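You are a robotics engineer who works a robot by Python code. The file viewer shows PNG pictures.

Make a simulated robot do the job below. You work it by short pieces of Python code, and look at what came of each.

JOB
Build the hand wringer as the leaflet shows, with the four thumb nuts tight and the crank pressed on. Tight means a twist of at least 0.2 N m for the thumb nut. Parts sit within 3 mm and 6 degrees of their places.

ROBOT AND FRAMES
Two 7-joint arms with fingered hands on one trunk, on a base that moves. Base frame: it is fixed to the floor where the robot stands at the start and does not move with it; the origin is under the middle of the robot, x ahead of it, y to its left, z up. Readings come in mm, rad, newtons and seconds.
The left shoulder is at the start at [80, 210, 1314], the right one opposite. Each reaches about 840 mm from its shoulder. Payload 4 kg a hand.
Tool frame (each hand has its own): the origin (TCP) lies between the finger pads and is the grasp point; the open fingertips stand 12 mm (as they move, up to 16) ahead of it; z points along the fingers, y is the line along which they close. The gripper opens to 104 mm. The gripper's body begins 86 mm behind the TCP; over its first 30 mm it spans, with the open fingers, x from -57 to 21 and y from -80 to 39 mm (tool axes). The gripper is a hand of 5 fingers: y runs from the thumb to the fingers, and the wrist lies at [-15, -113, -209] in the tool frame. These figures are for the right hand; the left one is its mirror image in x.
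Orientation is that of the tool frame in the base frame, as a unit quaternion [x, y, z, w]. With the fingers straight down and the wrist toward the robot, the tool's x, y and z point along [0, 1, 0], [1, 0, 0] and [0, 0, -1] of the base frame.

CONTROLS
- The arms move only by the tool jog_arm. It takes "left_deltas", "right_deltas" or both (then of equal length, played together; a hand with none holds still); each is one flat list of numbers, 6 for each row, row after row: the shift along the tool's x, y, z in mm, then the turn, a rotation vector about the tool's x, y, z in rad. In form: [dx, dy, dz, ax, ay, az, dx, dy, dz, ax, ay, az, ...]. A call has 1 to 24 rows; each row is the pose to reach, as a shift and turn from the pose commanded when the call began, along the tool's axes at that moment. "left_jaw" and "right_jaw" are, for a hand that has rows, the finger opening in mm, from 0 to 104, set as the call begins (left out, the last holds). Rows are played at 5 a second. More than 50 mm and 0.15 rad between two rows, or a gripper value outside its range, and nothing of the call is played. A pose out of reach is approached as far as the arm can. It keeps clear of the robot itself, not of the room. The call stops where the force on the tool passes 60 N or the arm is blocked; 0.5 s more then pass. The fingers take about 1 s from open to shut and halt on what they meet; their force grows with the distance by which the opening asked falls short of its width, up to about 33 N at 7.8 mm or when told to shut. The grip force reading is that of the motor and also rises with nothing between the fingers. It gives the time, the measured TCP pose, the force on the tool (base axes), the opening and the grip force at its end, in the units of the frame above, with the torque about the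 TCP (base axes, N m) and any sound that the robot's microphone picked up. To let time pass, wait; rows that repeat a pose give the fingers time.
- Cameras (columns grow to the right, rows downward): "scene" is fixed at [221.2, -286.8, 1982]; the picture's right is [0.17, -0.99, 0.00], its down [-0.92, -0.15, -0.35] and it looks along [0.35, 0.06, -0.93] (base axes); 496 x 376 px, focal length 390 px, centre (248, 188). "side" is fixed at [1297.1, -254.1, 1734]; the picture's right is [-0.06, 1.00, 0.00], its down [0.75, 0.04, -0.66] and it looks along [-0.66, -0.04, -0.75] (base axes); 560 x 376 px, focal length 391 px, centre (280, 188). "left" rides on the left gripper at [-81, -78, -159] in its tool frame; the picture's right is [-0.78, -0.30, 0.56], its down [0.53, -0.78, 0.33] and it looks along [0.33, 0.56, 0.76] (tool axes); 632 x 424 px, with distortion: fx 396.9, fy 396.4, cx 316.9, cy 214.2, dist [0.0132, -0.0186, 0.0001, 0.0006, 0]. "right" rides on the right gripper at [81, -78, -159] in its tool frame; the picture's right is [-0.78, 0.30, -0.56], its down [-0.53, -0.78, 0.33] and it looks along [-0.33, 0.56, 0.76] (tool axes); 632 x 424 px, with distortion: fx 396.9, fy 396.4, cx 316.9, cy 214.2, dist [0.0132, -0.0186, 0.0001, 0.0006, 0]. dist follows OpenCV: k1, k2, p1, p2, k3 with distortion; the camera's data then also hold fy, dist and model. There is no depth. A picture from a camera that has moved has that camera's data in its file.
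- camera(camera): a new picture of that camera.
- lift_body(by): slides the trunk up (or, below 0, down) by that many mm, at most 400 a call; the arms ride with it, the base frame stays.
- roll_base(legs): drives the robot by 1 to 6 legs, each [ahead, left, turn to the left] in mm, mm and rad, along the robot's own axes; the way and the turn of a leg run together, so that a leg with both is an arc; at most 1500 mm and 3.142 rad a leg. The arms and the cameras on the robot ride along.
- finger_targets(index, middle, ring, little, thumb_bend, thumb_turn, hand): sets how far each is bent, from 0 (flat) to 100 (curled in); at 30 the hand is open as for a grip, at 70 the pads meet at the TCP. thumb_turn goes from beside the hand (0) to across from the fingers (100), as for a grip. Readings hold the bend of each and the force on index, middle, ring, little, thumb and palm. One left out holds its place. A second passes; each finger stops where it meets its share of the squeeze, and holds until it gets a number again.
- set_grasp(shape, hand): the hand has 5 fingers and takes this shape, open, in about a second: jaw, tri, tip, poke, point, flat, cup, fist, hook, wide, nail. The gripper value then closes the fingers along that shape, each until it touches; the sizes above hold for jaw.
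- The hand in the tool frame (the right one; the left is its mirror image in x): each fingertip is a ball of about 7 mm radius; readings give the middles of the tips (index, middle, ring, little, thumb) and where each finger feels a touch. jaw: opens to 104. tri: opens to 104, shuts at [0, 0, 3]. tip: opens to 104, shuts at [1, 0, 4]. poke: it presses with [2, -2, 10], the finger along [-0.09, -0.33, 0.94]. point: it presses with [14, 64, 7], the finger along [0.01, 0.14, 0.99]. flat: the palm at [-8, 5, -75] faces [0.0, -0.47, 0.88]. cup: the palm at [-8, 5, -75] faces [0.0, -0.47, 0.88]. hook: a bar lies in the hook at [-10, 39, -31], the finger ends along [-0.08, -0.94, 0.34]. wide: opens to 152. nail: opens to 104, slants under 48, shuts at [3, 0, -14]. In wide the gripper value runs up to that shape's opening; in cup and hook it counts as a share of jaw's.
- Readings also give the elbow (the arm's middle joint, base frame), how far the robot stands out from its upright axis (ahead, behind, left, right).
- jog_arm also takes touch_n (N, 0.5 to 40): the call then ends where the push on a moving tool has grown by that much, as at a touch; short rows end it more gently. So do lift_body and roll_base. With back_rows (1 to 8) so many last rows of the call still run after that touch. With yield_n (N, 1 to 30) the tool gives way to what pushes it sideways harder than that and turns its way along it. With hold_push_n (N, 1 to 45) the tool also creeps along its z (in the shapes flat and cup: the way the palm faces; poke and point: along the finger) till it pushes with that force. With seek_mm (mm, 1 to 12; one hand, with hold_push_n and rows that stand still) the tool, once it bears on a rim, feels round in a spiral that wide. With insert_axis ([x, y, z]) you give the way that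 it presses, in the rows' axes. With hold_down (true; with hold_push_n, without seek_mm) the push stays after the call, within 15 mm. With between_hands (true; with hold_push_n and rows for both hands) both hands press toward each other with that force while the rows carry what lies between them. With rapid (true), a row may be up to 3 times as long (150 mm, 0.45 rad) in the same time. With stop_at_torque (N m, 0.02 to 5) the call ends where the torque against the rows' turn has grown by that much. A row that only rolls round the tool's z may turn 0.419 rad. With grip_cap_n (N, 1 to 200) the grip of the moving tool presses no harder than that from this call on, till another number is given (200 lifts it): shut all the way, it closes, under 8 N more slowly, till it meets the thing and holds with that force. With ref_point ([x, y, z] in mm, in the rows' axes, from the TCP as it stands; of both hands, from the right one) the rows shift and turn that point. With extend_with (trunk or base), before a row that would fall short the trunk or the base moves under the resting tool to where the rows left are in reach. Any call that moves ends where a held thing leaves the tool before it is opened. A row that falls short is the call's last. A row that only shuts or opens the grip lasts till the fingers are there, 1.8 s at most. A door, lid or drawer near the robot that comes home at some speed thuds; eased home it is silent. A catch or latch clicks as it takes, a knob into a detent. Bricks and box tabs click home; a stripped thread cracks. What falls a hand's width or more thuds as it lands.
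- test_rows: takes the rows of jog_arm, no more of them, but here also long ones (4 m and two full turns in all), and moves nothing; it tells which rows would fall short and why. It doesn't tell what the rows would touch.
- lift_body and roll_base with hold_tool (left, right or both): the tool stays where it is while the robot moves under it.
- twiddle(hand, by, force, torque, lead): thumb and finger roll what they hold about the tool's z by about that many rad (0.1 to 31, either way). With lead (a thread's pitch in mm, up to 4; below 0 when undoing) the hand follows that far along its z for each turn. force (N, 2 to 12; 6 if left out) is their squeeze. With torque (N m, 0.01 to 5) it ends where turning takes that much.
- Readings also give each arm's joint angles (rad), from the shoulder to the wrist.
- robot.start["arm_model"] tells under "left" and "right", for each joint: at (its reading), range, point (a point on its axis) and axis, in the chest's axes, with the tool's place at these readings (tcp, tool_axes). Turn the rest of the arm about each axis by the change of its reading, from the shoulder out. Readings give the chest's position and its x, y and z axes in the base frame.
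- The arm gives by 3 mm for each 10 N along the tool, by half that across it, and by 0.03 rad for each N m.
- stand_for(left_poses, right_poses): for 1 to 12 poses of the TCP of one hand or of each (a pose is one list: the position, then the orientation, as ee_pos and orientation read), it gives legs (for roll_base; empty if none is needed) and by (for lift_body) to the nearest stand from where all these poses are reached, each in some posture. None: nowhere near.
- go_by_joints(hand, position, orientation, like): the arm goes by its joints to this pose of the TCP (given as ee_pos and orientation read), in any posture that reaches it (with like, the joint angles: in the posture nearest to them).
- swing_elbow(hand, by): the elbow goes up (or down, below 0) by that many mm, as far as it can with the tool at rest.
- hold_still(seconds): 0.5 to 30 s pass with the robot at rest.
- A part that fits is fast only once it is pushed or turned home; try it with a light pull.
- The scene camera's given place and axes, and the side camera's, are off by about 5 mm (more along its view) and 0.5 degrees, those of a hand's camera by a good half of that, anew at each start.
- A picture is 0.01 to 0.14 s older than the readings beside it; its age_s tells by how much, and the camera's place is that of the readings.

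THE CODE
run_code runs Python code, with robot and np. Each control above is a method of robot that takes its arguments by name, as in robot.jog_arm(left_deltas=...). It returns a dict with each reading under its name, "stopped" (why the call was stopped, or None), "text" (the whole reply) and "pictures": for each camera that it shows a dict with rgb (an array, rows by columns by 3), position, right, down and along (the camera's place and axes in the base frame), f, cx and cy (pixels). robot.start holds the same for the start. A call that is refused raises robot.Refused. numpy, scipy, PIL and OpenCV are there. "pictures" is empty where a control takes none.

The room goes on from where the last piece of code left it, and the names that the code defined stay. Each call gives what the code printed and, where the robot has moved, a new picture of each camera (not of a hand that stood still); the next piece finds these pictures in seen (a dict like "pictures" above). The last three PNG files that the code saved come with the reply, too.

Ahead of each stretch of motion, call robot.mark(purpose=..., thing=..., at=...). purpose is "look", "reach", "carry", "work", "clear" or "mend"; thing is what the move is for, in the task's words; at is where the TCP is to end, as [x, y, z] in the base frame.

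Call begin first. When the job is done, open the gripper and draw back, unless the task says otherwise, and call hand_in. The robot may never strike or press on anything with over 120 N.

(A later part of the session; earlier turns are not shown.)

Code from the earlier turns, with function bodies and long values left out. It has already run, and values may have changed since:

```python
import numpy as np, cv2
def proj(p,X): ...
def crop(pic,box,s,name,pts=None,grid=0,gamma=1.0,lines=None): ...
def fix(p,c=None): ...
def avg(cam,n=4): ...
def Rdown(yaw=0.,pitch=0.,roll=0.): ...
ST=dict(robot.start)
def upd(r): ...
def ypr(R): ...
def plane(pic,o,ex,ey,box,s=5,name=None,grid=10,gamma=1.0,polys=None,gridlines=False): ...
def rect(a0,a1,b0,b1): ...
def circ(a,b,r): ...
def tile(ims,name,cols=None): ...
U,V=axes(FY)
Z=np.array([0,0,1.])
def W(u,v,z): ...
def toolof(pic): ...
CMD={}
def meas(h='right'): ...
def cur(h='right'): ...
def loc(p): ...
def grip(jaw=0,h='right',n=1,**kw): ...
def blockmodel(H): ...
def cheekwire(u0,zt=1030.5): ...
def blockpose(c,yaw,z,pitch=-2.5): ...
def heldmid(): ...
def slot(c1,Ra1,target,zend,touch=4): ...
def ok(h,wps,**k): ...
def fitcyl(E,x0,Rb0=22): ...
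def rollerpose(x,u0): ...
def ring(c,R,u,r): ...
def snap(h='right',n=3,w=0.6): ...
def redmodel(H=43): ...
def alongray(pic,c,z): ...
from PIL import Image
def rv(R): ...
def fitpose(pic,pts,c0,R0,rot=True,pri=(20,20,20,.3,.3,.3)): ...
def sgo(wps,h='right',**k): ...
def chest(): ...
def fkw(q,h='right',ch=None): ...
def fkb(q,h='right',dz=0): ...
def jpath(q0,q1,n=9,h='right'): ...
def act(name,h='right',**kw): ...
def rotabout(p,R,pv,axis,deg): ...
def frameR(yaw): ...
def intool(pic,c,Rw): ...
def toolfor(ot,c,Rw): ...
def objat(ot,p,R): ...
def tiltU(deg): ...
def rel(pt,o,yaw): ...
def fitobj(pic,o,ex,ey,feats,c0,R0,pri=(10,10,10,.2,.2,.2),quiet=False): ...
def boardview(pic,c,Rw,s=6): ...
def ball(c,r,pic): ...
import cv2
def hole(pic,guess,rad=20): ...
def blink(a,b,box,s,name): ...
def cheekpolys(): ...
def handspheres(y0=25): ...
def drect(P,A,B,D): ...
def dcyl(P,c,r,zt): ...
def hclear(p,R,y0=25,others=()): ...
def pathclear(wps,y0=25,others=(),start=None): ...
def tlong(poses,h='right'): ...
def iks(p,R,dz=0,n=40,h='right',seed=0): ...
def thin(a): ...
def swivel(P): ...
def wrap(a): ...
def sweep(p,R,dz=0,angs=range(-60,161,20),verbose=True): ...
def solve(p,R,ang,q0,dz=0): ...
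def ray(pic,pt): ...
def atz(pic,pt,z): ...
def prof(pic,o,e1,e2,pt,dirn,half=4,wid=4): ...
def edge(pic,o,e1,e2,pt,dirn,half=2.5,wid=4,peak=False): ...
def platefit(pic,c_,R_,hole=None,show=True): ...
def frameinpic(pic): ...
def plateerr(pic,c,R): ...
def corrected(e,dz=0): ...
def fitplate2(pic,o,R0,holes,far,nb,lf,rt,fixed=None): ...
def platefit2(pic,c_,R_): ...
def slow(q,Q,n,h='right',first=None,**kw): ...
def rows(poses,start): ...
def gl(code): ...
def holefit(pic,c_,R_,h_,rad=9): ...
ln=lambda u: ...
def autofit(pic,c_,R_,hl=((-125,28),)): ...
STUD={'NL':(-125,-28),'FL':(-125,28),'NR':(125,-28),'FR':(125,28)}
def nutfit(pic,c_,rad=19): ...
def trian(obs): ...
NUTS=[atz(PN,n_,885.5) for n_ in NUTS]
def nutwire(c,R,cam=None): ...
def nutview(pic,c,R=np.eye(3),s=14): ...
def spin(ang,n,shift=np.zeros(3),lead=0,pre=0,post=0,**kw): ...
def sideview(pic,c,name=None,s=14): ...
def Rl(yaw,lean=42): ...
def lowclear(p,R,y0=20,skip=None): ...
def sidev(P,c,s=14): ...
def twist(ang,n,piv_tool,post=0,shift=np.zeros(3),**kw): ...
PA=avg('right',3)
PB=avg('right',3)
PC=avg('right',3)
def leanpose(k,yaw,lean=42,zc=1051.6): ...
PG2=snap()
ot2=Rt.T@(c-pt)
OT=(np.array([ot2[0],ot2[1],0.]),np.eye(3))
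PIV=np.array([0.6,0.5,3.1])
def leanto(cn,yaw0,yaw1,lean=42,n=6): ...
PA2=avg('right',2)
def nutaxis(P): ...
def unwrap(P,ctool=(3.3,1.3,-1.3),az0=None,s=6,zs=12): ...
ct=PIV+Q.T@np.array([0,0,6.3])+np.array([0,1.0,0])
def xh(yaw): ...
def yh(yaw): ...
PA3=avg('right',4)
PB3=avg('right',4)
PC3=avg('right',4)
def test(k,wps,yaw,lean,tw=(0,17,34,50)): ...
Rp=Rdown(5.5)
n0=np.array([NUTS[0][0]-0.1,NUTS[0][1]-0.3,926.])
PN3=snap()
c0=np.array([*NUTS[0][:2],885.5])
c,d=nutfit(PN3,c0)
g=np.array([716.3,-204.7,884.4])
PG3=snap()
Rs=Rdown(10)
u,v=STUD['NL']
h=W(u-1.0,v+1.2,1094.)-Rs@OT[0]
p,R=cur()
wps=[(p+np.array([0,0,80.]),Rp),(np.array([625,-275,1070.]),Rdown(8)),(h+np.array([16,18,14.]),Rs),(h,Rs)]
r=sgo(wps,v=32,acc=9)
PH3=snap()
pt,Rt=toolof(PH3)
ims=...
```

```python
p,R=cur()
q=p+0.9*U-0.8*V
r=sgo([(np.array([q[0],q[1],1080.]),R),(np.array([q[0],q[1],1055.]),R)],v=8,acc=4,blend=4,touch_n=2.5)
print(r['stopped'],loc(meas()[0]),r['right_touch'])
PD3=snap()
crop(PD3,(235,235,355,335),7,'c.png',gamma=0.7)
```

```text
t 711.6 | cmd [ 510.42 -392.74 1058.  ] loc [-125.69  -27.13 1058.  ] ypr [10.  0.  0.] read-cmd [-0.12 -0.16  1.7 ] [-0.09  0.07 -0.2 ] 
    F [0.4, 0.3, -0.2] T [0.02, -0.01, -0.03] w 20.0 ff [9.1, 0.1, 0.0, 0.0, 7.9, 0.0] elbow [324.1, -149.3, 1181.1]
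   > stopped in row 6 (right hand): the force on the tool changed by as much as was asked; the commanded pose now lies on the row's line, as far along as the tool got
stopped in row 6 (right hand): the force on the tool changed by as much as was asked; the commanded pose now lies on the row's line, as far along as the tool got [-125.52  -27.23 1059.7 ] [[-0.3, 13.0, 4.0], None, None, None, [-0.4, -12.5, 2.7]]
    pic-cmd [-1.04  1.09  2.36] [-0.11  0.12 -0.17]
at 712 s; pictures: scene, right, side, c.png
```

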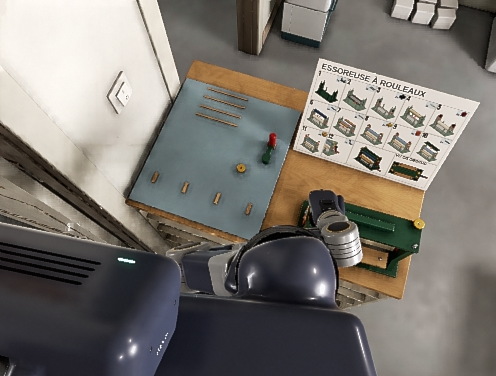

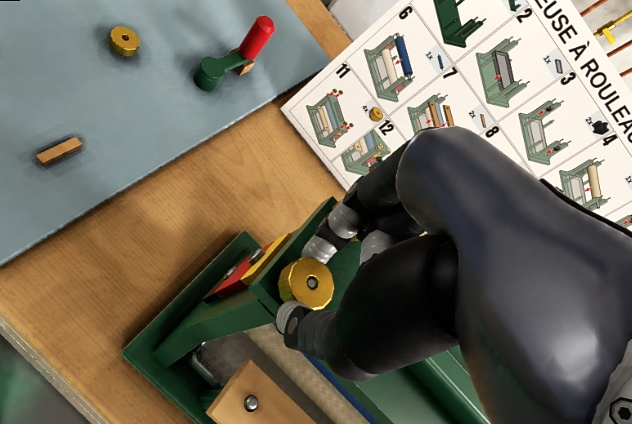

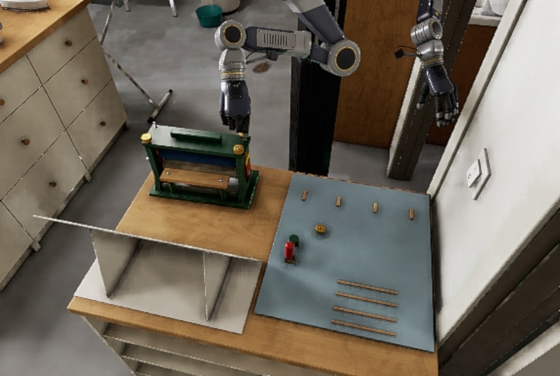

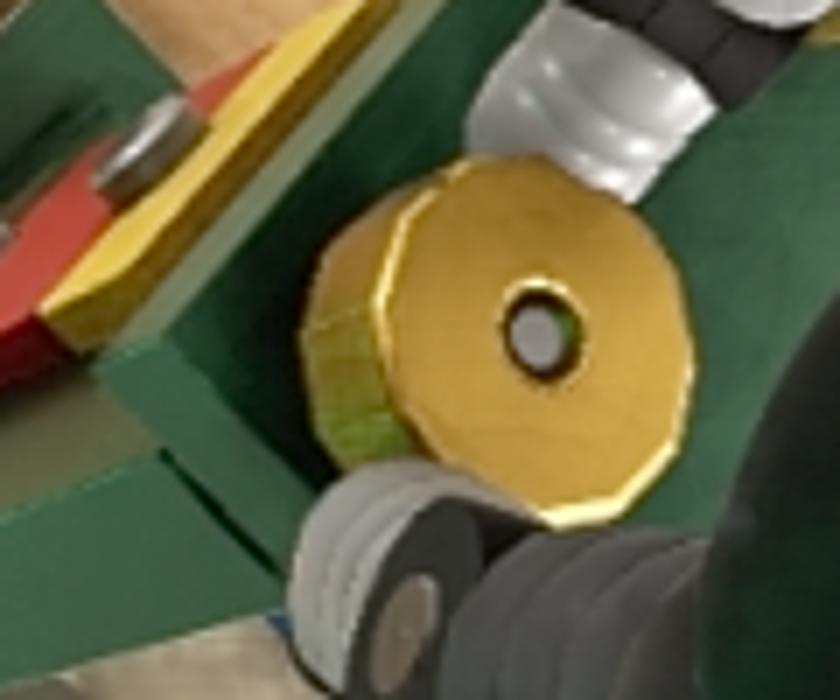

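```python
p,R=cur()
robot.mark(purpose='work',thing='thumb nut',at=[float(p[0]),float(p[1]),1056.])
r=act('twiddle',by=20,lead=1,force=6,torque=0.06)
print(loc(meas()[0]),ypr(meas()[1]))
PT3=snap()
blink(PD3,PT3,(250,235,350,335),7,'b.png')
p,R=cur()
cn=p+R@np.array([-0.3,-0.4,0]); cn[2]=1050.2
for y1,lean in ((20,42),(10,42),(20,35),(0,42)):
    ps=leanto(cn-1.8*xh(y1)+1.0*yh(y1),10,y1,lean)
    print(y1,lean,tlong(ps+[(ps[-1][0],Rl(y1-a,lean)) for a in (15,30,45,55)])[:200].replace('\n',' '))
```

```text
t 751.5 | cmd [ 510.45 -392.77 1056.  ] loc [-125.66  -27.1  1056.  ] ypr [10.  0.  0.] read-cmd [-0.05  0.97  0.5 ] [-0.26  0.22 -0.34] 
    F [-0.5, -0.4, 0.5] T [0.02, 0.0, 0.03] w 30.8 ff [0.0, 0.0, 0.1, 0.0, 0.1, 0.0] elbow [324.5, -147.7, 1182.5]
   > fingers rolled: 14.434
   > strokes: 20
   > stopped: the twist at the wrist rose to the torque asked for
[-126.62  -27.26 1056.5 ] [ 9.7  0.3 -0.2]
    pic-cmd [ 0.11 -1.33  2.57] [-0.12  0.13 -0.16]
20 42 right hand would fall short: row 4, 5, 6, 7, 8, 9 (row 4: joint 3 at its end (1 is at the shoulder); short by 1.0 mm and 0.122 rad; another posture of the arm reaches the last pose; with extend_with t
10 42 right hand would fall short: row 4, 5, 6, 7, 8 (row 4: joint 3 at its end (1 is at the shoulder); short by 1.0 mm and 0.122 rad; another posture of the arm reaches the last pose; with extend_with the 
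20 35 right hand would fall short: row 5, 6, 7, 8, 9 (row 5: joint 3 at its end (1 is at the shoulder); short by 1.0 mm and 0.14 rad; another posture of the arm reaches the last pose; with extend_with the r
0 42 right hand would fall short: row 4, 5, 6 (row 4: joint 3 at its end (1 is at the shoulder); short by 1.0 mm and 0.122 rad; another posture of the arm reaches the last pose; with extend_with the robot
at 752 s; pictures: scene, right, side, b.png
```

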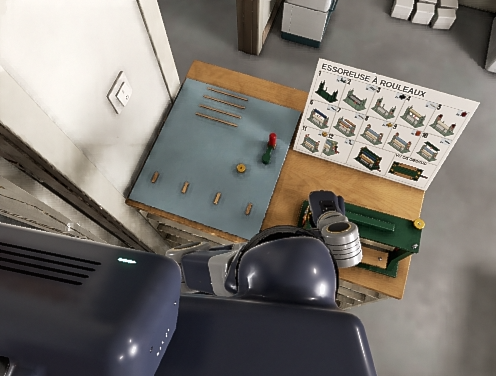

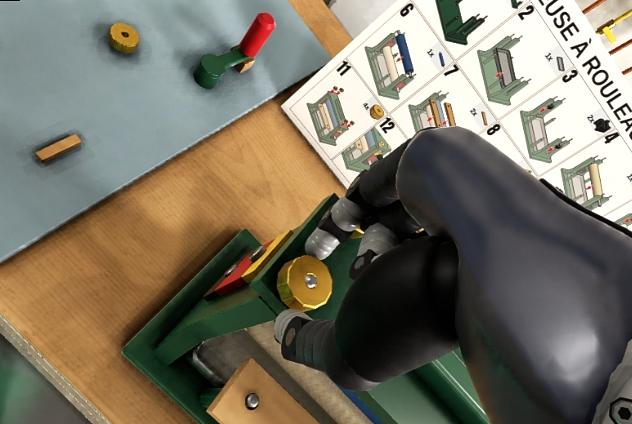

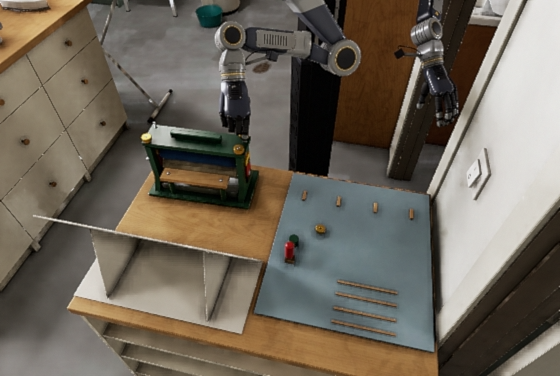

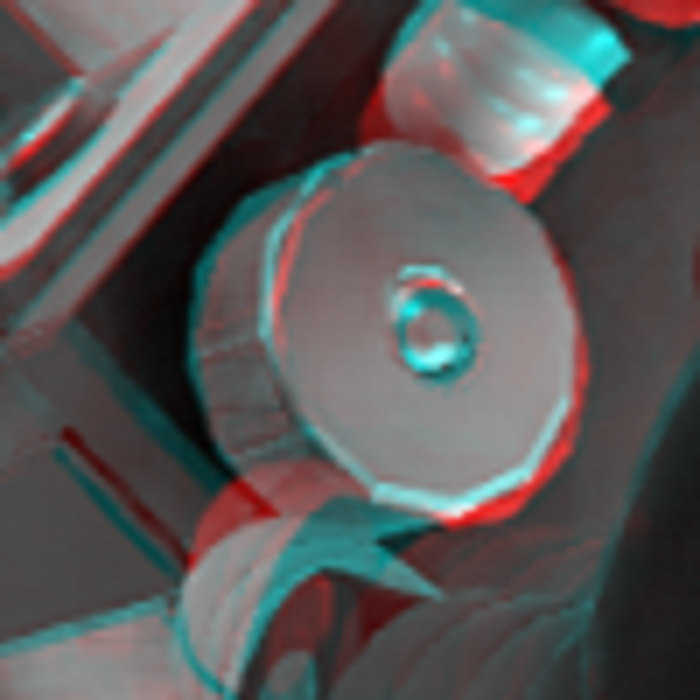

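```python
print(ST['right_joint angles'],[j['range'] for j in robot.start['arm_model']['right']['joints']] if 'joints' in robot.start['arm_model']['right'] else robot.start['arm_model']['right'].keys())
for y1,lean in ((-10,42),(-20,42),(-30,42),(-40,42),(20,20),(10,22),(-10,30),(-20,32)):
    ps=leanto(cn-1.8*xh(y1)+1.0*yh(y1),10,y1,lean)
    print(y1,lean,tlong(ps+[(ps[-1][0],Rl(y1-a,lean)) for a in (15,30,45,55)])[:130].replace('\n',' '))
sweep(p,R); sweep(ps[-1][0],Rl(10)); sweep(ps[-1][0],Rl(-30));
```

```text
[-0.969, 0.569, 2.429, 2.258, 0.271, -1.672, -1.34] dict_keys(['at', 'range', 'point', 'axis', 'slides', 'tcp', 'tool_axes'])
-10 42 every row is in reach right fingertips at the last pose, as now bent (base frame): [[517.0, -414.0, 1050.0], [535.0, -379.0, 1096.
-20 42 every row is in reach right fingertips at the last pose, as now bent (base frame): [[514.0, -415.0, 1050.0], [537.0, -383.0, 1096.
-30 42 every row is in reach right fingertips at the last pose, as now bent (base frame): [[510.0, -416.0, 1050.0], [538.0, -388.0, 1096.
-40 42 every row is in reach right fingertips at the last pose, as now bent (base frame): [[506.0, -415.0, 1050.0], [539.0, -393.0, 1096.
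20 20 every row is in reach right fingertips at the last pose, as now bent (base frame): [[528.0, -408.0, 1049.0], [514.0, -384.0, 1104.
10 22 every row is in reach right fingertips at the last pose, as now bent (base frame): [[525.0, -411.0, 1049.0], [517.0, -384.0, 1103.
-10 30 every row is in reach right fingertips at the last pose, as now bent (base frame): [[518.0, -415.0, 1050.0], [526.0, -383.0, 1101.
-20 32 every row is in reach right fingertips at the last pose, as now bent (base frame): [[514.0, -416.0, 1050.0], [529.0, -386.0, 1100.
-60 [ 2.66 -0.89 -0.87  2.24 -0.01 -1.73 -1.79] -0.79 1
-40 [ 2.36 -0.66 -0.8   2.24  0.19 -1.7  -1.47] -0.49 1
-20 [ 1.89 -0.46 -0.56  2.24  0.37 -1.61 -1.17] -0.03 1
0 [ 1.12 -0.36  0.    2.24  0.51 -1.48 -0.89] 0.32 4
20 [ 0.35 -0.46  0.56  2.24  0.62 -1.31 -0.62] 0.32 4
40 [-0.11 -0.66  0.8   2.24  0.68 -1.12 -0.35] 0.32 4
60 [-0.41 -0.9   0.87  2.24  0.68 -0.92 -0.07] 0.26 2
80 [-0.65 -1.13  0.84  2.24  0.6  -0.73  0.28] 0.02 2
100 [-0.88 -1.36  0.76  2.24  0.39 -0.58  0.73] -0.21 2
120 [-1.12 -1.57  0.64  2.24  0.02 -0.51  1.33] -0.41 2
140 [-1.39 -1.73  0.46  2.24 -0.35 -0.57  1.94] -0.58 2
160 [-1.69 -1.84  0.25  2.24 -0.58 -0.71  2.41] -0.69 2
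-60 [ 1.27 -0.95 -0.44  2.23 -0.35 -0.41 -1.  ] 0.2 2
-40 [ 0.89 -0.83 -0.36  2.23 -0.71 -0.57 -0.42] 0.33 2
-20 [ 0.47 -0.74 -0.21  2.23 -0.83 -0.79 -0.07] 0.34 4
0 [-0.01 -0.7  -0.    2.23 -0.84 -1.03  0.2 ] 0.34 4
20 [-0.48 -0.74  0.2   2.23 -0.78 -1.25  0.43] 0.34 4
40 [-0.91 -0.82  0.36  2.23 -0.68 -1.46  0.67] 0.33 2
60 [-1.29 -0.95  0.44  2.23 -0.53 -1.64  0.93] 0.21 2
80 [-1.62 -1.08  0.46  2.23 -0.33 -1.77  1.21] 0.07 2
100 [-1.93 -1.22  0.43  2.23 -0.1  -1.84  1.53] -0.07 2
120 [-2.23 -1.34  0.36  2.23  0.14 -1.84  1.85] -0.36 1
140 [-2.53 -1.44  0.26  2.23  0.36 -1.76  2.16] -0.66 1
160 [-2.84 -1.5   0.14  2.23  0.55 -1.62  2.45] -0.97 1
-60 [ 1.58 -0.82 -0.99  1.98 -1.52 -0.98  0.23] 0.29 1
-40 [ 1.33 -0.58 -0.99  1.98 -1.35 -1.27  0.28] 0.54 1
-20 [ 0.92 -0.34 -0.81  1.98 -1.17 -1.55  0.37] 0.46 6
0 [-0.1  -0.21 -0.01  1.98 -0.96 -1.81  0.51] 0.2 6
20 [-1.14 -0.34  0.8   1.98 -0.7  -2.02  0.72] -0.01 6
40 [-1.56 -0.57  0.99  1.98 -0.36 -2.17  1.01] -0.16 6
60 [-1.81 -0.82  0.99  1.98  0.04 -2.21  1.36] -0.21 6
80 [-2.02 -1.06  0.92  1.98  0.44 -2.14  1.71] -0.15 1
100 [-2.22 -1.28  0.81  1.98  0.76 -1.98  1.98] -0.35 1
120 [-2.44 -1.47  0.66  1.98  1.01 -1.75  2.17] -0.57 1
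140 [-2.69 -1.63  0.47  1.98  1.21 -1.49  2.3 ] -0.82 1
160 [-2.96 -1.74  0.25  1.98  1.38 -1.21  2.39] -1.09 1
at 752 s; pictures: scene, side
```

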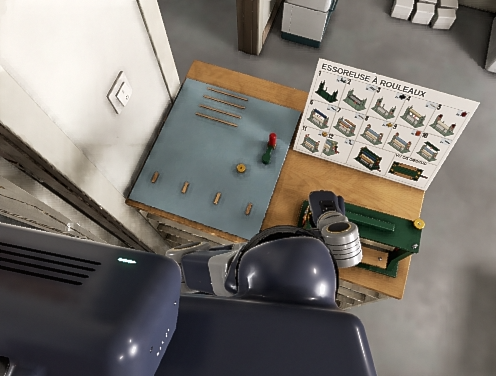

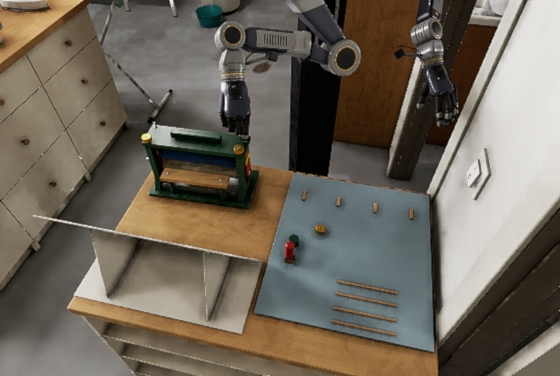

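```python
y1=-10
cz=cn-1.6*xh(y1)+1.0*yh(y1); cz[2]=1049.8
def leanto2(p,R,c1,yaw1,lean=42,n=6):
    c0=p+R@PIV; y0=ypr(R)[0]; out=[]
    for t in np.linspace(0,1,n+1)[1:]:
        Q=Rl(y0+(yaw1-y0)*t,lean*t); out.append((c0+(c1-c0)*t-Q@PIV,Q))
    return out
ps=leanto2(p,R,cz,y1)
print([lowclear(*x,y0=23,skip='NL')[:3] for x in ps], tlong(ps)[:22])
r=robot.jog_arm(right_deltas=rows(ps,(p,R)),touch_n=6); upd(r); CMD.clear(); print(r['stopped'])
print(loc(meas()[0]),loc(ps[-1][0]),ypr(meas()[1]),r['right_ft_force'],r['right_finger forces'],r['right_joint angles'],r['right_elbow'])
PL4=snap()
blink(PA3,PL4,(255,235,355,335),7,'b.png')
```

```text
[array([ 2., 43.,  8.]), array([ 1., 47.,  7.]), array([ 1., 49.,  7.]), array([ 0., 47.,  6.]), array([-0., 45.,  5.]), array([-1., 44.,  4.])] every row is in reach

None
[-125.43  -27.12 1053.1 ] [-125.26  -26.9  1052.51] [-10.    0.1 -41.8] [0.2, 0.3, -0.5] [0.1, 0.0, 0.0, 0.0, 0.0, 0.0] [-1.222, 1.314, 2.534, 2.133, -0.145, -0.087, -1.581] [279.8, -25.8, 1369.9]
    pic-cmd [0.61 0.77 1.14] [0.28 0.09 0.02]
at 754 s; pictures: scene, right, side, b.png
```

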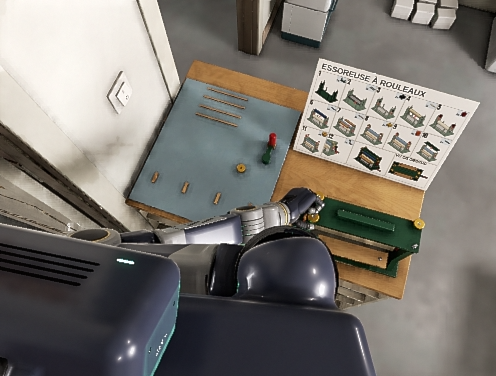

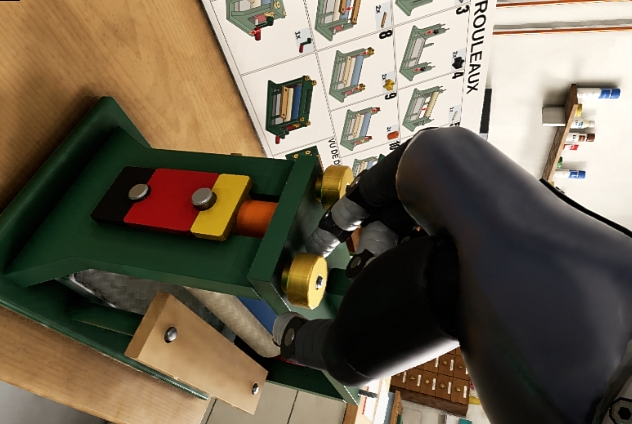

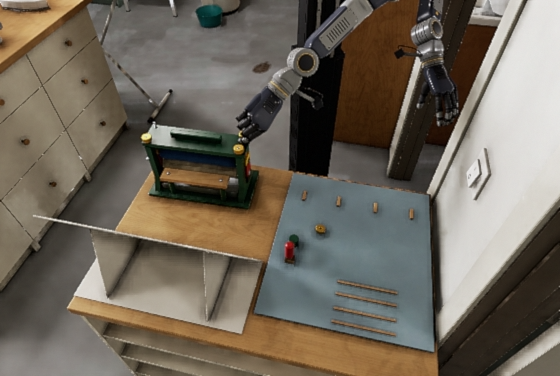

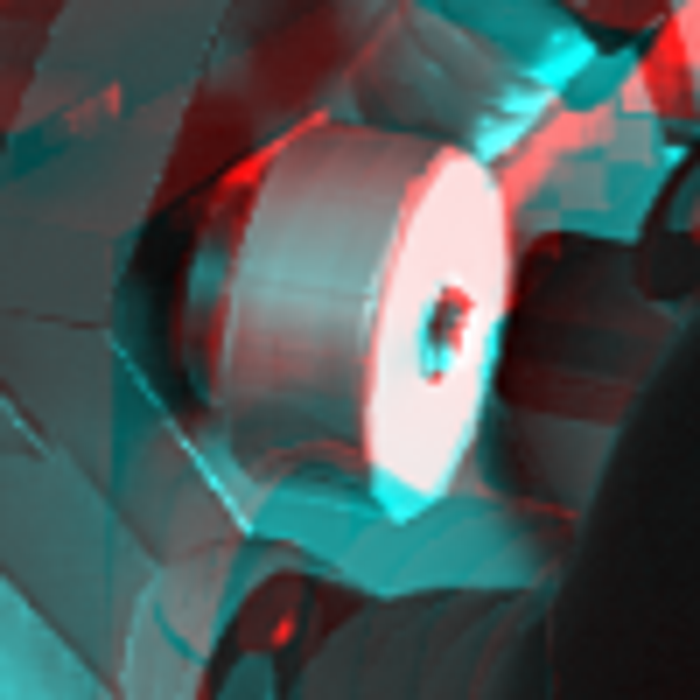

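```python
p,R=cur()
print(tlong([(p,Rl(-10-a)) for a in (10,20,30,40,50,60)])[:200])
q=p+np.array([0,0,0.6])
r=robot.jog_arm(right_deltas=rows([(q,R)],(p,R)),right_jaw=0,grip_cap_n=200); upd(r); CMD.clear()
print(r['right_finger forces'],r['right_ft_force'],r['right_wrist_torque'],r['right_touch'])
if min(r['right_finger forces'][0],r['right_finger forces'][4])<25: r=grip(0)
T0=r['right_wrist_torque'][2]
PA4=avg('right',2)
def fx(r):
    y=ypr(meas()[1])[0]; F=np.array(r['right_ft_force']); return round(F@xh(y),1),round(F@yh(y),1)
print('F hand axes',fx(r))
r=twist(np.radians(25),6,(0.6,0.8,3.1),post=1,stop_at_torque=0.3)
print(r['right_touch'],fx(r),loc(cur()[0]),r['right_joint angles'],r['right_elbow'])
PB4=avg('right',2)
```

```text
every row is in reach
right fingertips at the last pose, as now bent (base frame): [[516.0, -415.0, 1049.0], [533.0, -381.0, 1093.0], [525.0, -380.0, 1110.0], [522.0, -381.0, 1123.0], [500.0, -372.0, 
[25.2, 0.0, 0.0, 0.1, 25.6, 0.0] [-0.7, -0.3, 0.6] [-0.01, -0.06, 0.05] [[2.8, 14.4, 3.0], None, None, None, [-0.6, -11.9, 1.7]]
F hand axes (np.float64(-0.4), np.float64(-0.6))
t 756.1 stopped: None []
pos [-124.78  -26.65 1051.8 ] [-35.1  -0.6 -41.9] F [-1.4, 1.5, 0.3] T [-0.02, -0.15, 0.17] w 15.1 [29.3, 0.1, 0.1, 0.0, 31.5, 0.0] [0.6, 12.6, 3.4] [-3.1, -14.0, 2.2]
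[[0.7, 12.7, 3.0], None, None, None, [-2.0, -13.1, 0.9]] (np.float64(0.4), np.float64(-2.0)) [-125.45  -26.08 1052.93] [-0.817, 1.553, 2.538, 1.95, -0.183, 0.316, -1.642] [402.2, -39.5, 1438.2]
at 756 s; pictures: scene, right, side
```

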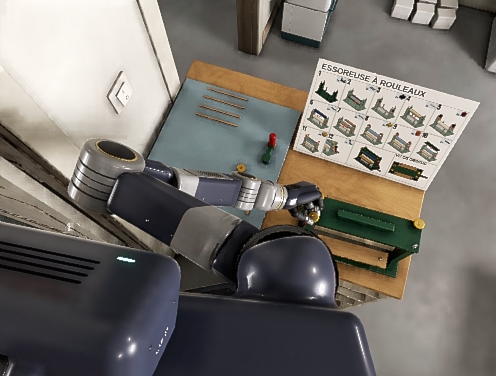

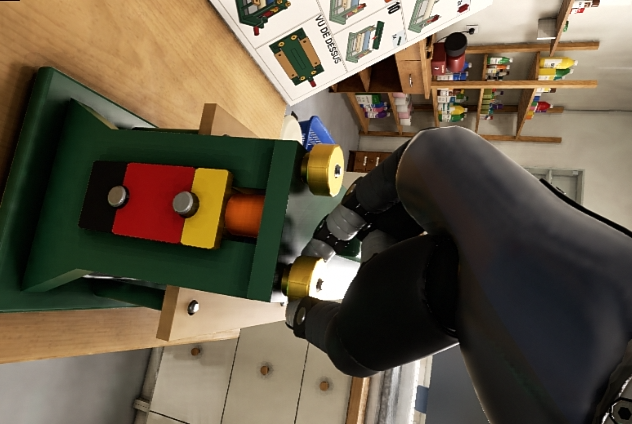

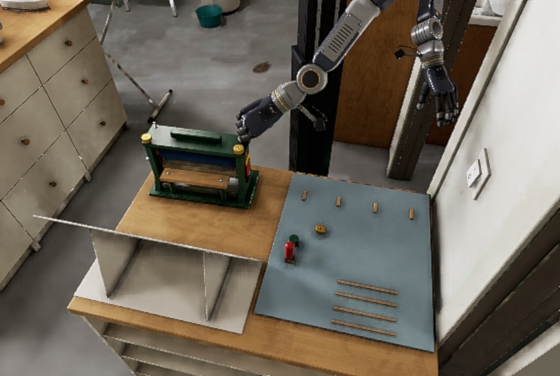

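```python
p,R=cur()
print(tlong([(p,Rl(-35-a)) for a in (10,20,30,40)])[:24])
r=twist(np.radians(28),7,(0.6,0.8,3.1),post=1,stop_at_torque=0.14)
print(r['right_touch'],fx(r),loc(cur()[0]),r['right_joint angles'],r['right_elbow'])
PC4=avg('right',2)
```

```text
every row is in reach
ri
t 759.1 stopped: None []
pos [-122.9   -28.14 1053.8 ] [-62.8   0.  -42.5] F [-4.2, -0.8, 0.7] T [0.01, 0.02, 0.12] w 14.4 [26.5, 0.1, 0.0, 0.0, 29.0, 0.0] [1.1, 12.0, 2.9] [0.3, -13.8, 2.7]
[[1.3, 12.0, 3.0], None, None, None, [-0.1, -11.6, 1.7]] (np.float64(-4.1), np.float64(-1.2)) [-125.01  -25.22 1052.92] [-0.522, 1.609, 2.52, 1.716, 0.072, 0.709, -1.801] [479.1, -84.7, 1456.7]
at 759 s; pictures: scene, right, side
```

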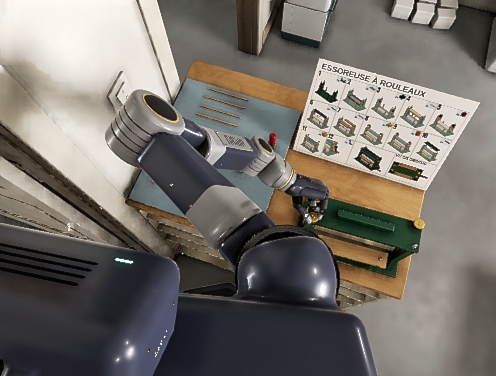

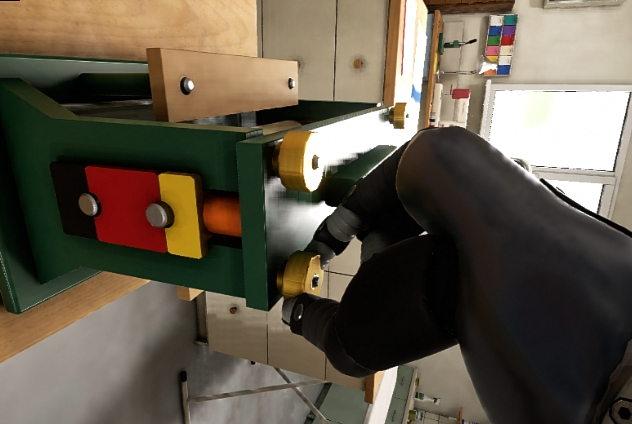

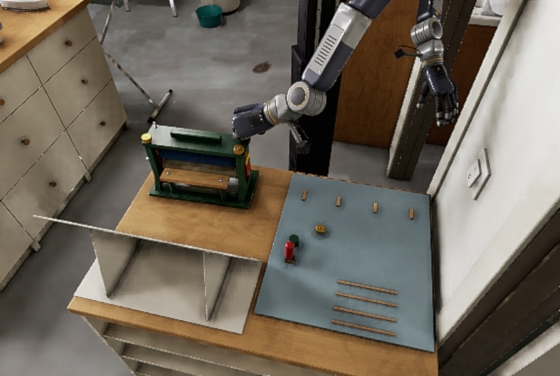

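```python
PC4=avg('right',6)
ims2=[]
for P in (PC3,PA4,PB4,PC4):
    a=P['rgb'][225:345,265:355].astype(float); a=255*(a/255)**0.55
    ims2.append(np.array(Image.fromarray(a.astype('uint8')).resize((450,600),Image.BICUBIC)))
Image.fromarray(np.hstack(ims2)).save('t.png')
print(ST['right_bend'],ST['right_grip_width'],ST['right_gripper_force'])
```

```text
[67.0, 100.0, 100.0, 100.0, 64.0, 100.0] 14.4 33.4
at 759 s; pictures: t.png
```

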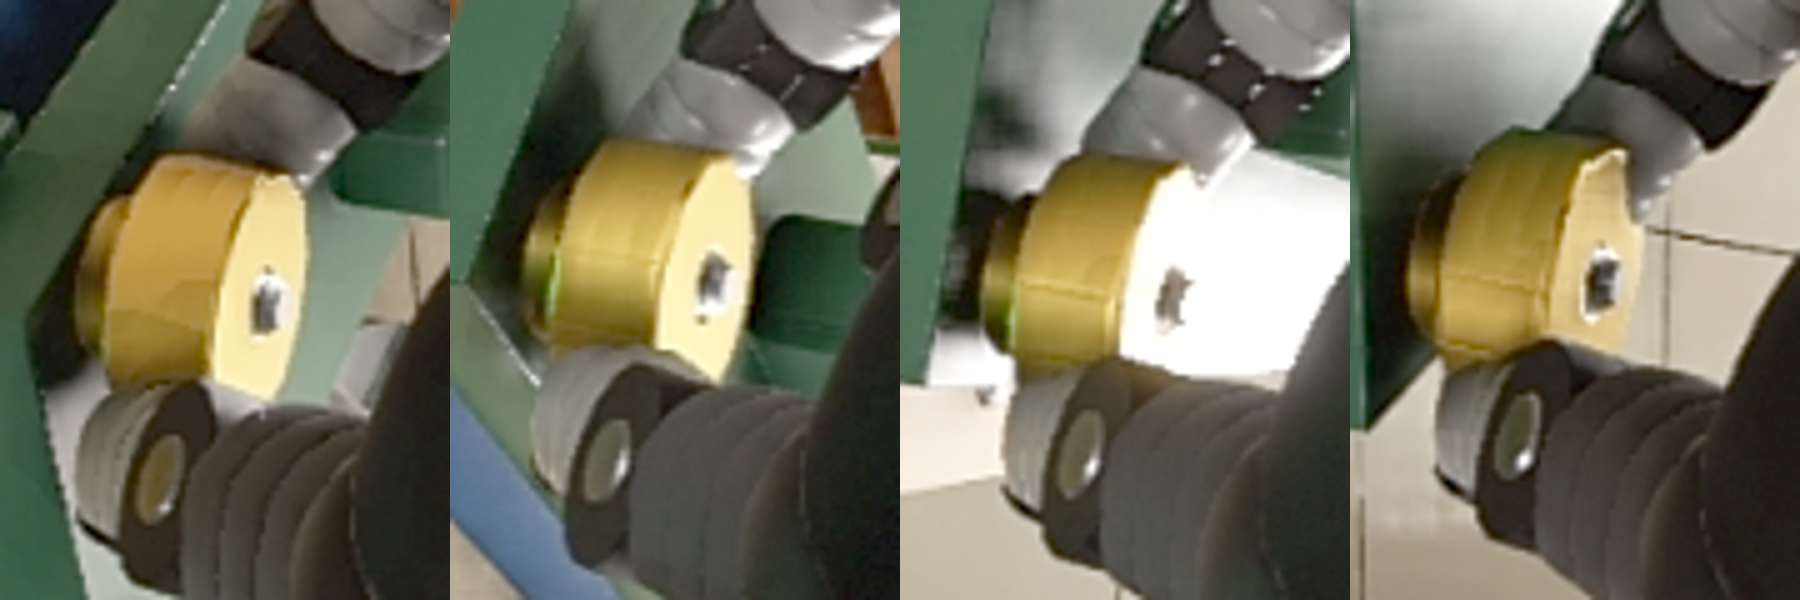

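```python
def studpx(P,guess=(318,283)):
    return guess
def unwrap2(P,px,s=6,zs=12):
    "rim unwrapped by azimuth from the pinch line; px = pixel of the hole's middle in the top face"
    pf=fix(P); pt,Rt=toolof(P); cam=pf['position']
    c0=pt+Rt@ct; dist=np.linalg.norm(c0-cam)
    f=lambda d:(proj(pf,(c0+d[0]*pf['right']+d[1]*pf['down'])[None])[0]-np.array(px))
    from scipy.optimize import fsolve
    d=fsolve(f,[0,0]); c=c0+d[0]*np.array(pf['right'])+d[1]*np.array(pf['down'])
    yaw=ypr(Rt)[0]
    az=np.arange(45,190,1/s); zz=np.arange(3,-14,-1/zs); A,Zz=np.meshgrid(np.radians(az+yaw),zz)
    Pw=c+np.dstack([12.8*np.cos(A),12.8*np.sin(A),Zz])
    q=proj(pf,Pw.reshape(-1,3)).reshape(*A.shape,2).astype('float32')
    im=cv2.remap(P['rgb'].astype('float32'),q[...,0],q[...,1],cv2.INTER_CUBIC)
    g=im[...,:2].mean(2); gx=g-cv2.GaussianBlur(g,(0,0),sigmaX=18,sigmaY=0.1)
    out=np.hstack([np.clip(im,0,255),np.dstack([np.clip(128+12*gx,0,255)]*3)]).astype('uint8').copy()
    for a in range(60,181,30):
        for o in (0,im.shape[1]): cv2.line(out,(int((a-45)*s)+o,0),(int((a-45)*s)+o,14),(255,0,255),2)
    return out
for P in (PA,PB,PC,PA2,PA3,PB3,PC3,PL4,PA4,PB4,PC4):
    a=P['rgb'][272:296,308:330].astype(float); m=(a[...,2]/(a[...,0]+1)>0.7)&(a[...,0]<190)
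    m[:,:4]=0; m[:,17:]=0
    yy,xx=np.nonzero(m); P['hole']=(308+xx.mean()-1.0,272+yy.mean()-0.2) if len(xx)>3 else (317,284)
    print(np.round(P['hole'],1),len(xx),end='; ')
Image.fromarray(np.vstack([unwrap2(P,P['hole']) for P in (PA,PB,PC,PA2,PA3,PC3)])).save('t.png')
Image.fromarray(np.vstack([unwrap2(P,P['hole']) for P in (PL4,PA4,PB4,PC4)])).save('t2.png')
```

```text
[318.3 284.5] 47; [318.9 283.7] 36; [318.7 285.1] 31; [317.  284.1] 25; [318.3 285.4] 66; [318.2 284.2] 30; [317.6 285.9] 31; [318.  281.3] 26; [317.7 283.7] 32; [318.4 284.3] 26; [319.2 285.6] 79;
at 759 s; pictures: t.png, t2.png
```

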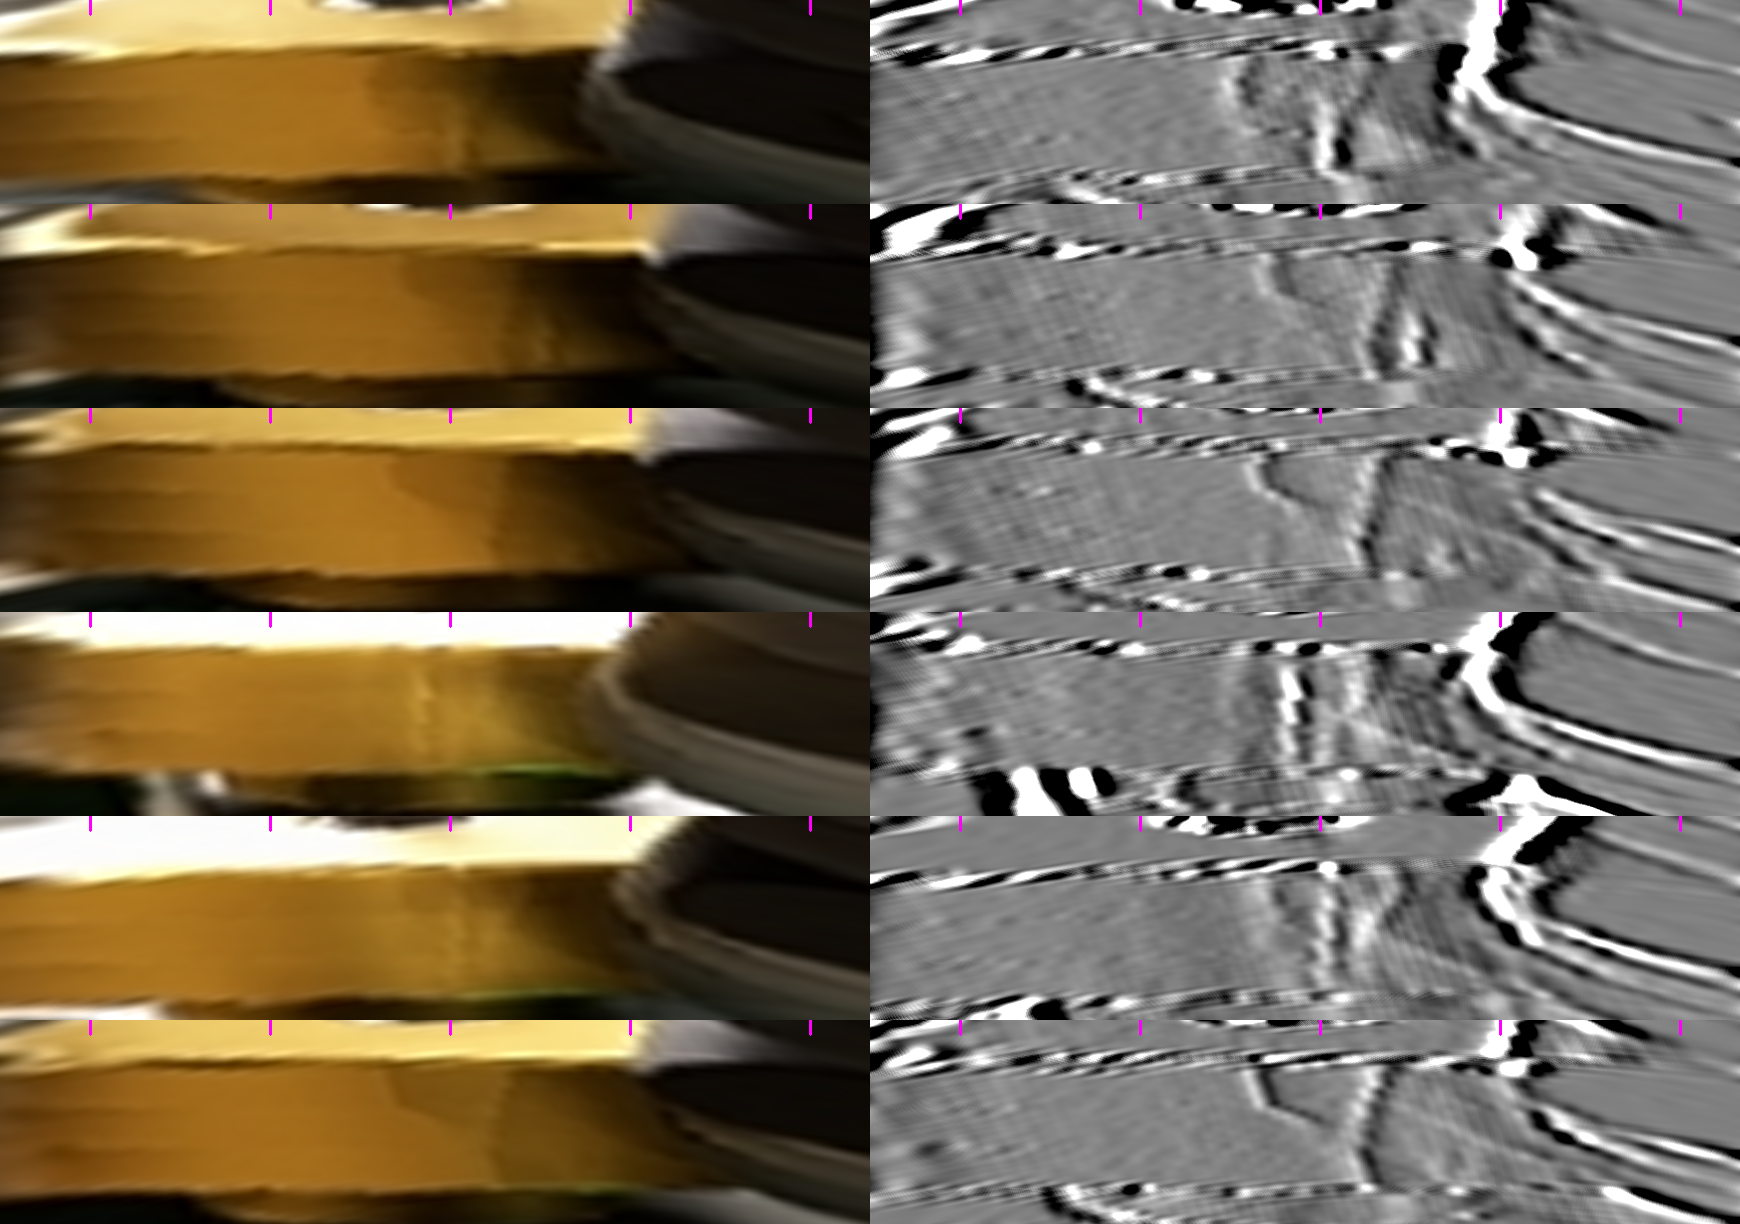

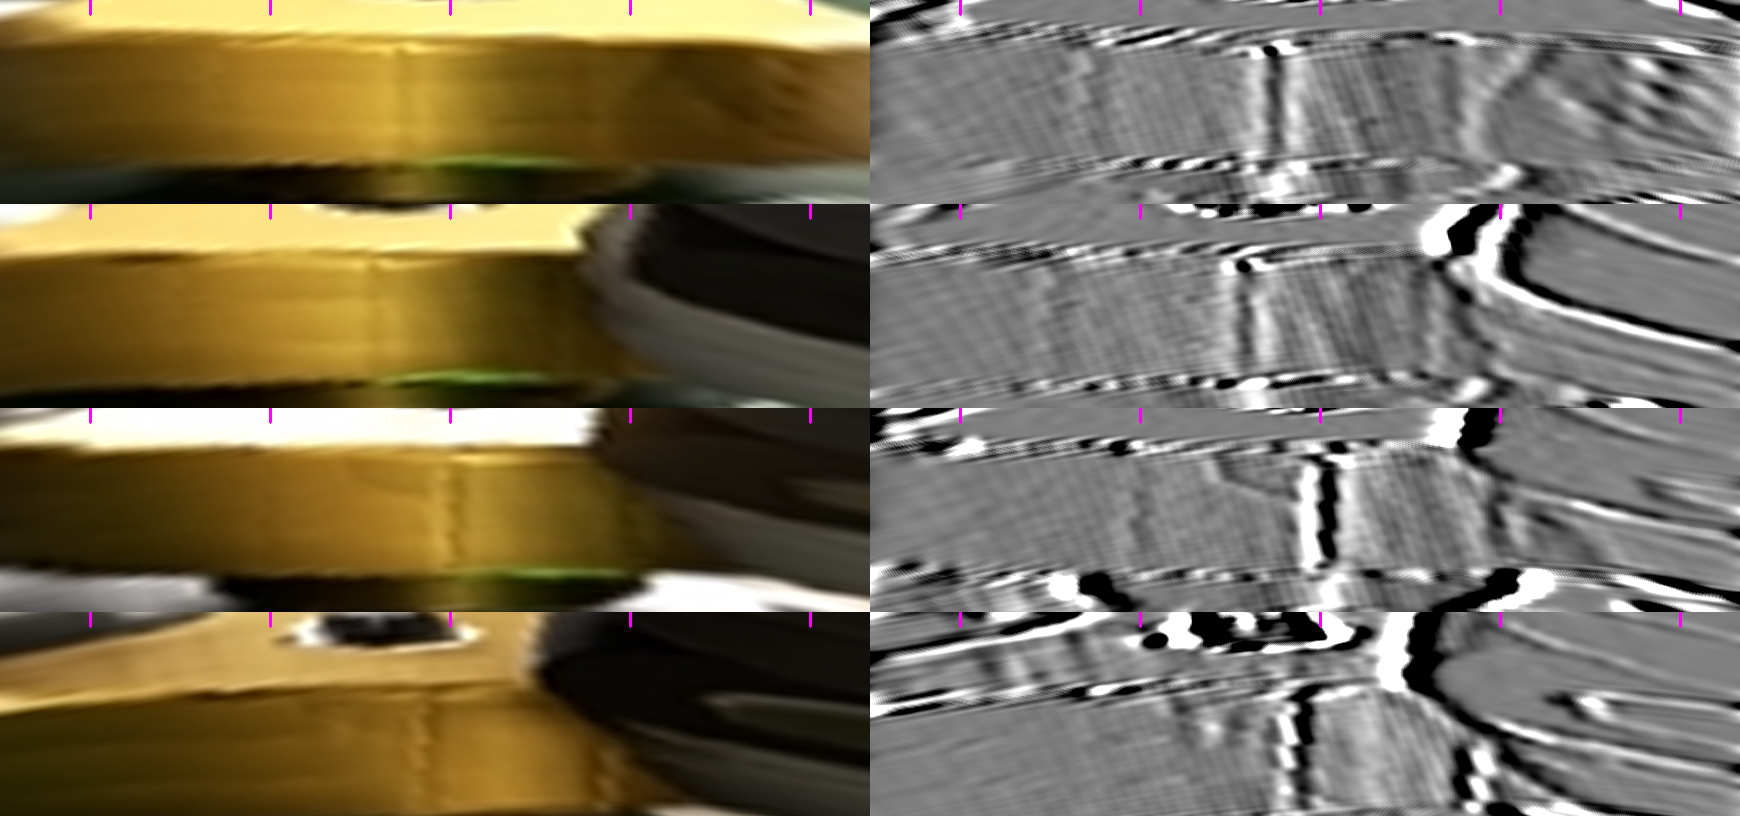

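```python
p,R=cur()
robot.mark(purpose='mend',thing='thumb nut',at=[float(x) for x in cn])
r=grip(32,n=1)
y0=ypr(R)[0]; y1=-32
c1=cn-1.3*xh(y1)+0.6*yh(y1); c1[2]=1050.0; c0_=p+R@PIV
ps=[]
for t in np.linspace(0,1,6)[1:]:
    Q=Rl(y0+(y1-y0)*t); ps.append((c0_+(c1-c0_)*t-Q@PIV,Q))
r=robot.jog_arm(right_deltas=rows(ps,(p,R)),touch_n=6); upd(r); CMD.clear(); print(r['stopped'])
print(loc(meas()[0]),loc(ps[-1][0]),ypr(meas()[1]),r['right_ft_force'],r['right_wrist_torque'],r['right_finger forces'],r['right_elbow'])
PL5=snap()
blink(PA3,PL5,(255,235,355,335),7,'b.png')
crop(PL5,(255,235,355,335),7,'c.png',gamma=0.6)
```

```text
t 760.6 | cmd [ 512.24 -393.64 1052.92] loc [-125.01  -25.22 1052.92] ypr [-63.  -0. -42.] read-cmd [ 0.16 -0.36  0.98] [-0.13  0.16  0.16] 
    F [0.6, -0.1, 0.3] T [-0.01, 0.01, 0.05] w 31.4 ff [0.0, 0.0, 0.1, 0.1, 0.0, 0.0] elbow [477.2, -86.1, 1458.4]
    tips [[1.5, 23.5, 3.9], [-8.7, -4.5, -48.3], [-25.0, -7.2, -56.5], [-36.1, -7.7, -62.0], [0.0, -24.4, 3.1]] [57.0, 94.0, 95.0, 96.0, 58.0, 100.0]
None
[-124.48  -27.52 1051.5 ] [-125.51  -27.17 1052.71] [-31.7   0.3 -42.1] [-0.3, 0.8, -0.5] [0.05, 0.04, -0.04] [0.0, 0.0, 0.1, 0.0, 0.0, 0.0] [379.9, -32.9, 1424.8]
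    pic-cmd [0.21 0.28 0.99] [0.08 0.24 0.27]
at 762 s; pictures: scene, right, side, b.png, c.png
```

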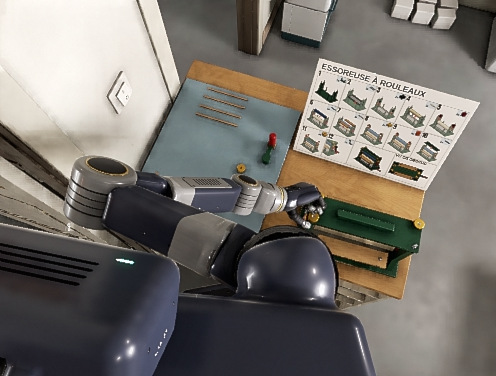

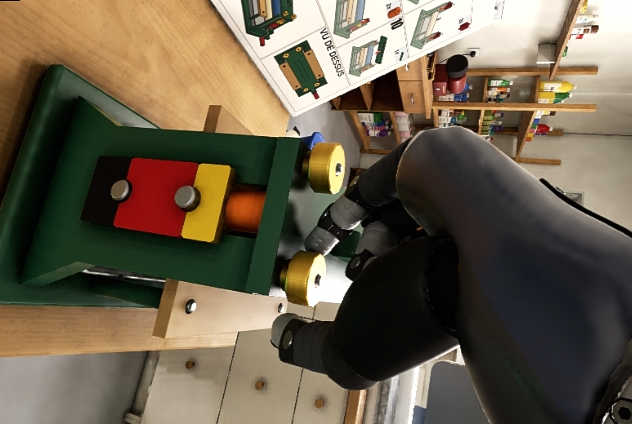

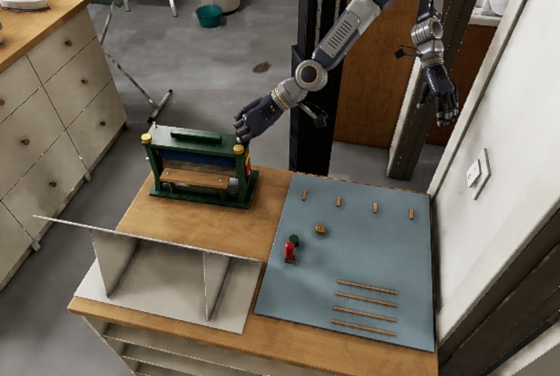

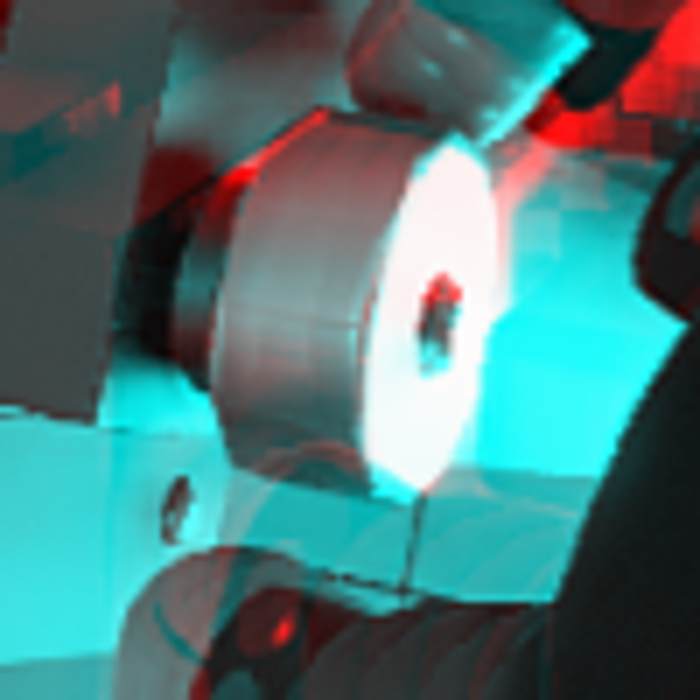

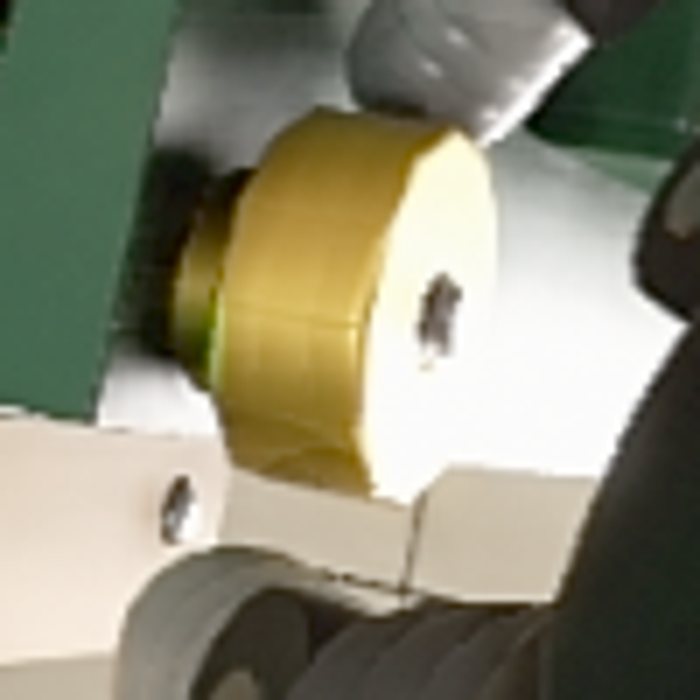

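```python
PL5=avg('right',8)
plane(PL5,W(-125.5,0.5,1042),V,Z,(-50,50,-16,26),s=16,gamma=0.6,grid=5,polys=[rect(-41,-15,4,16),rect(15,41,4,16),rect(-31,-25,0,19),rect(25,31,0,19)],name='t.png');
print(loc(fix(PL5)['position']))
```

```text
[-307.62  -30.39 1118.03]
at 762 s; pictures: t.png
```

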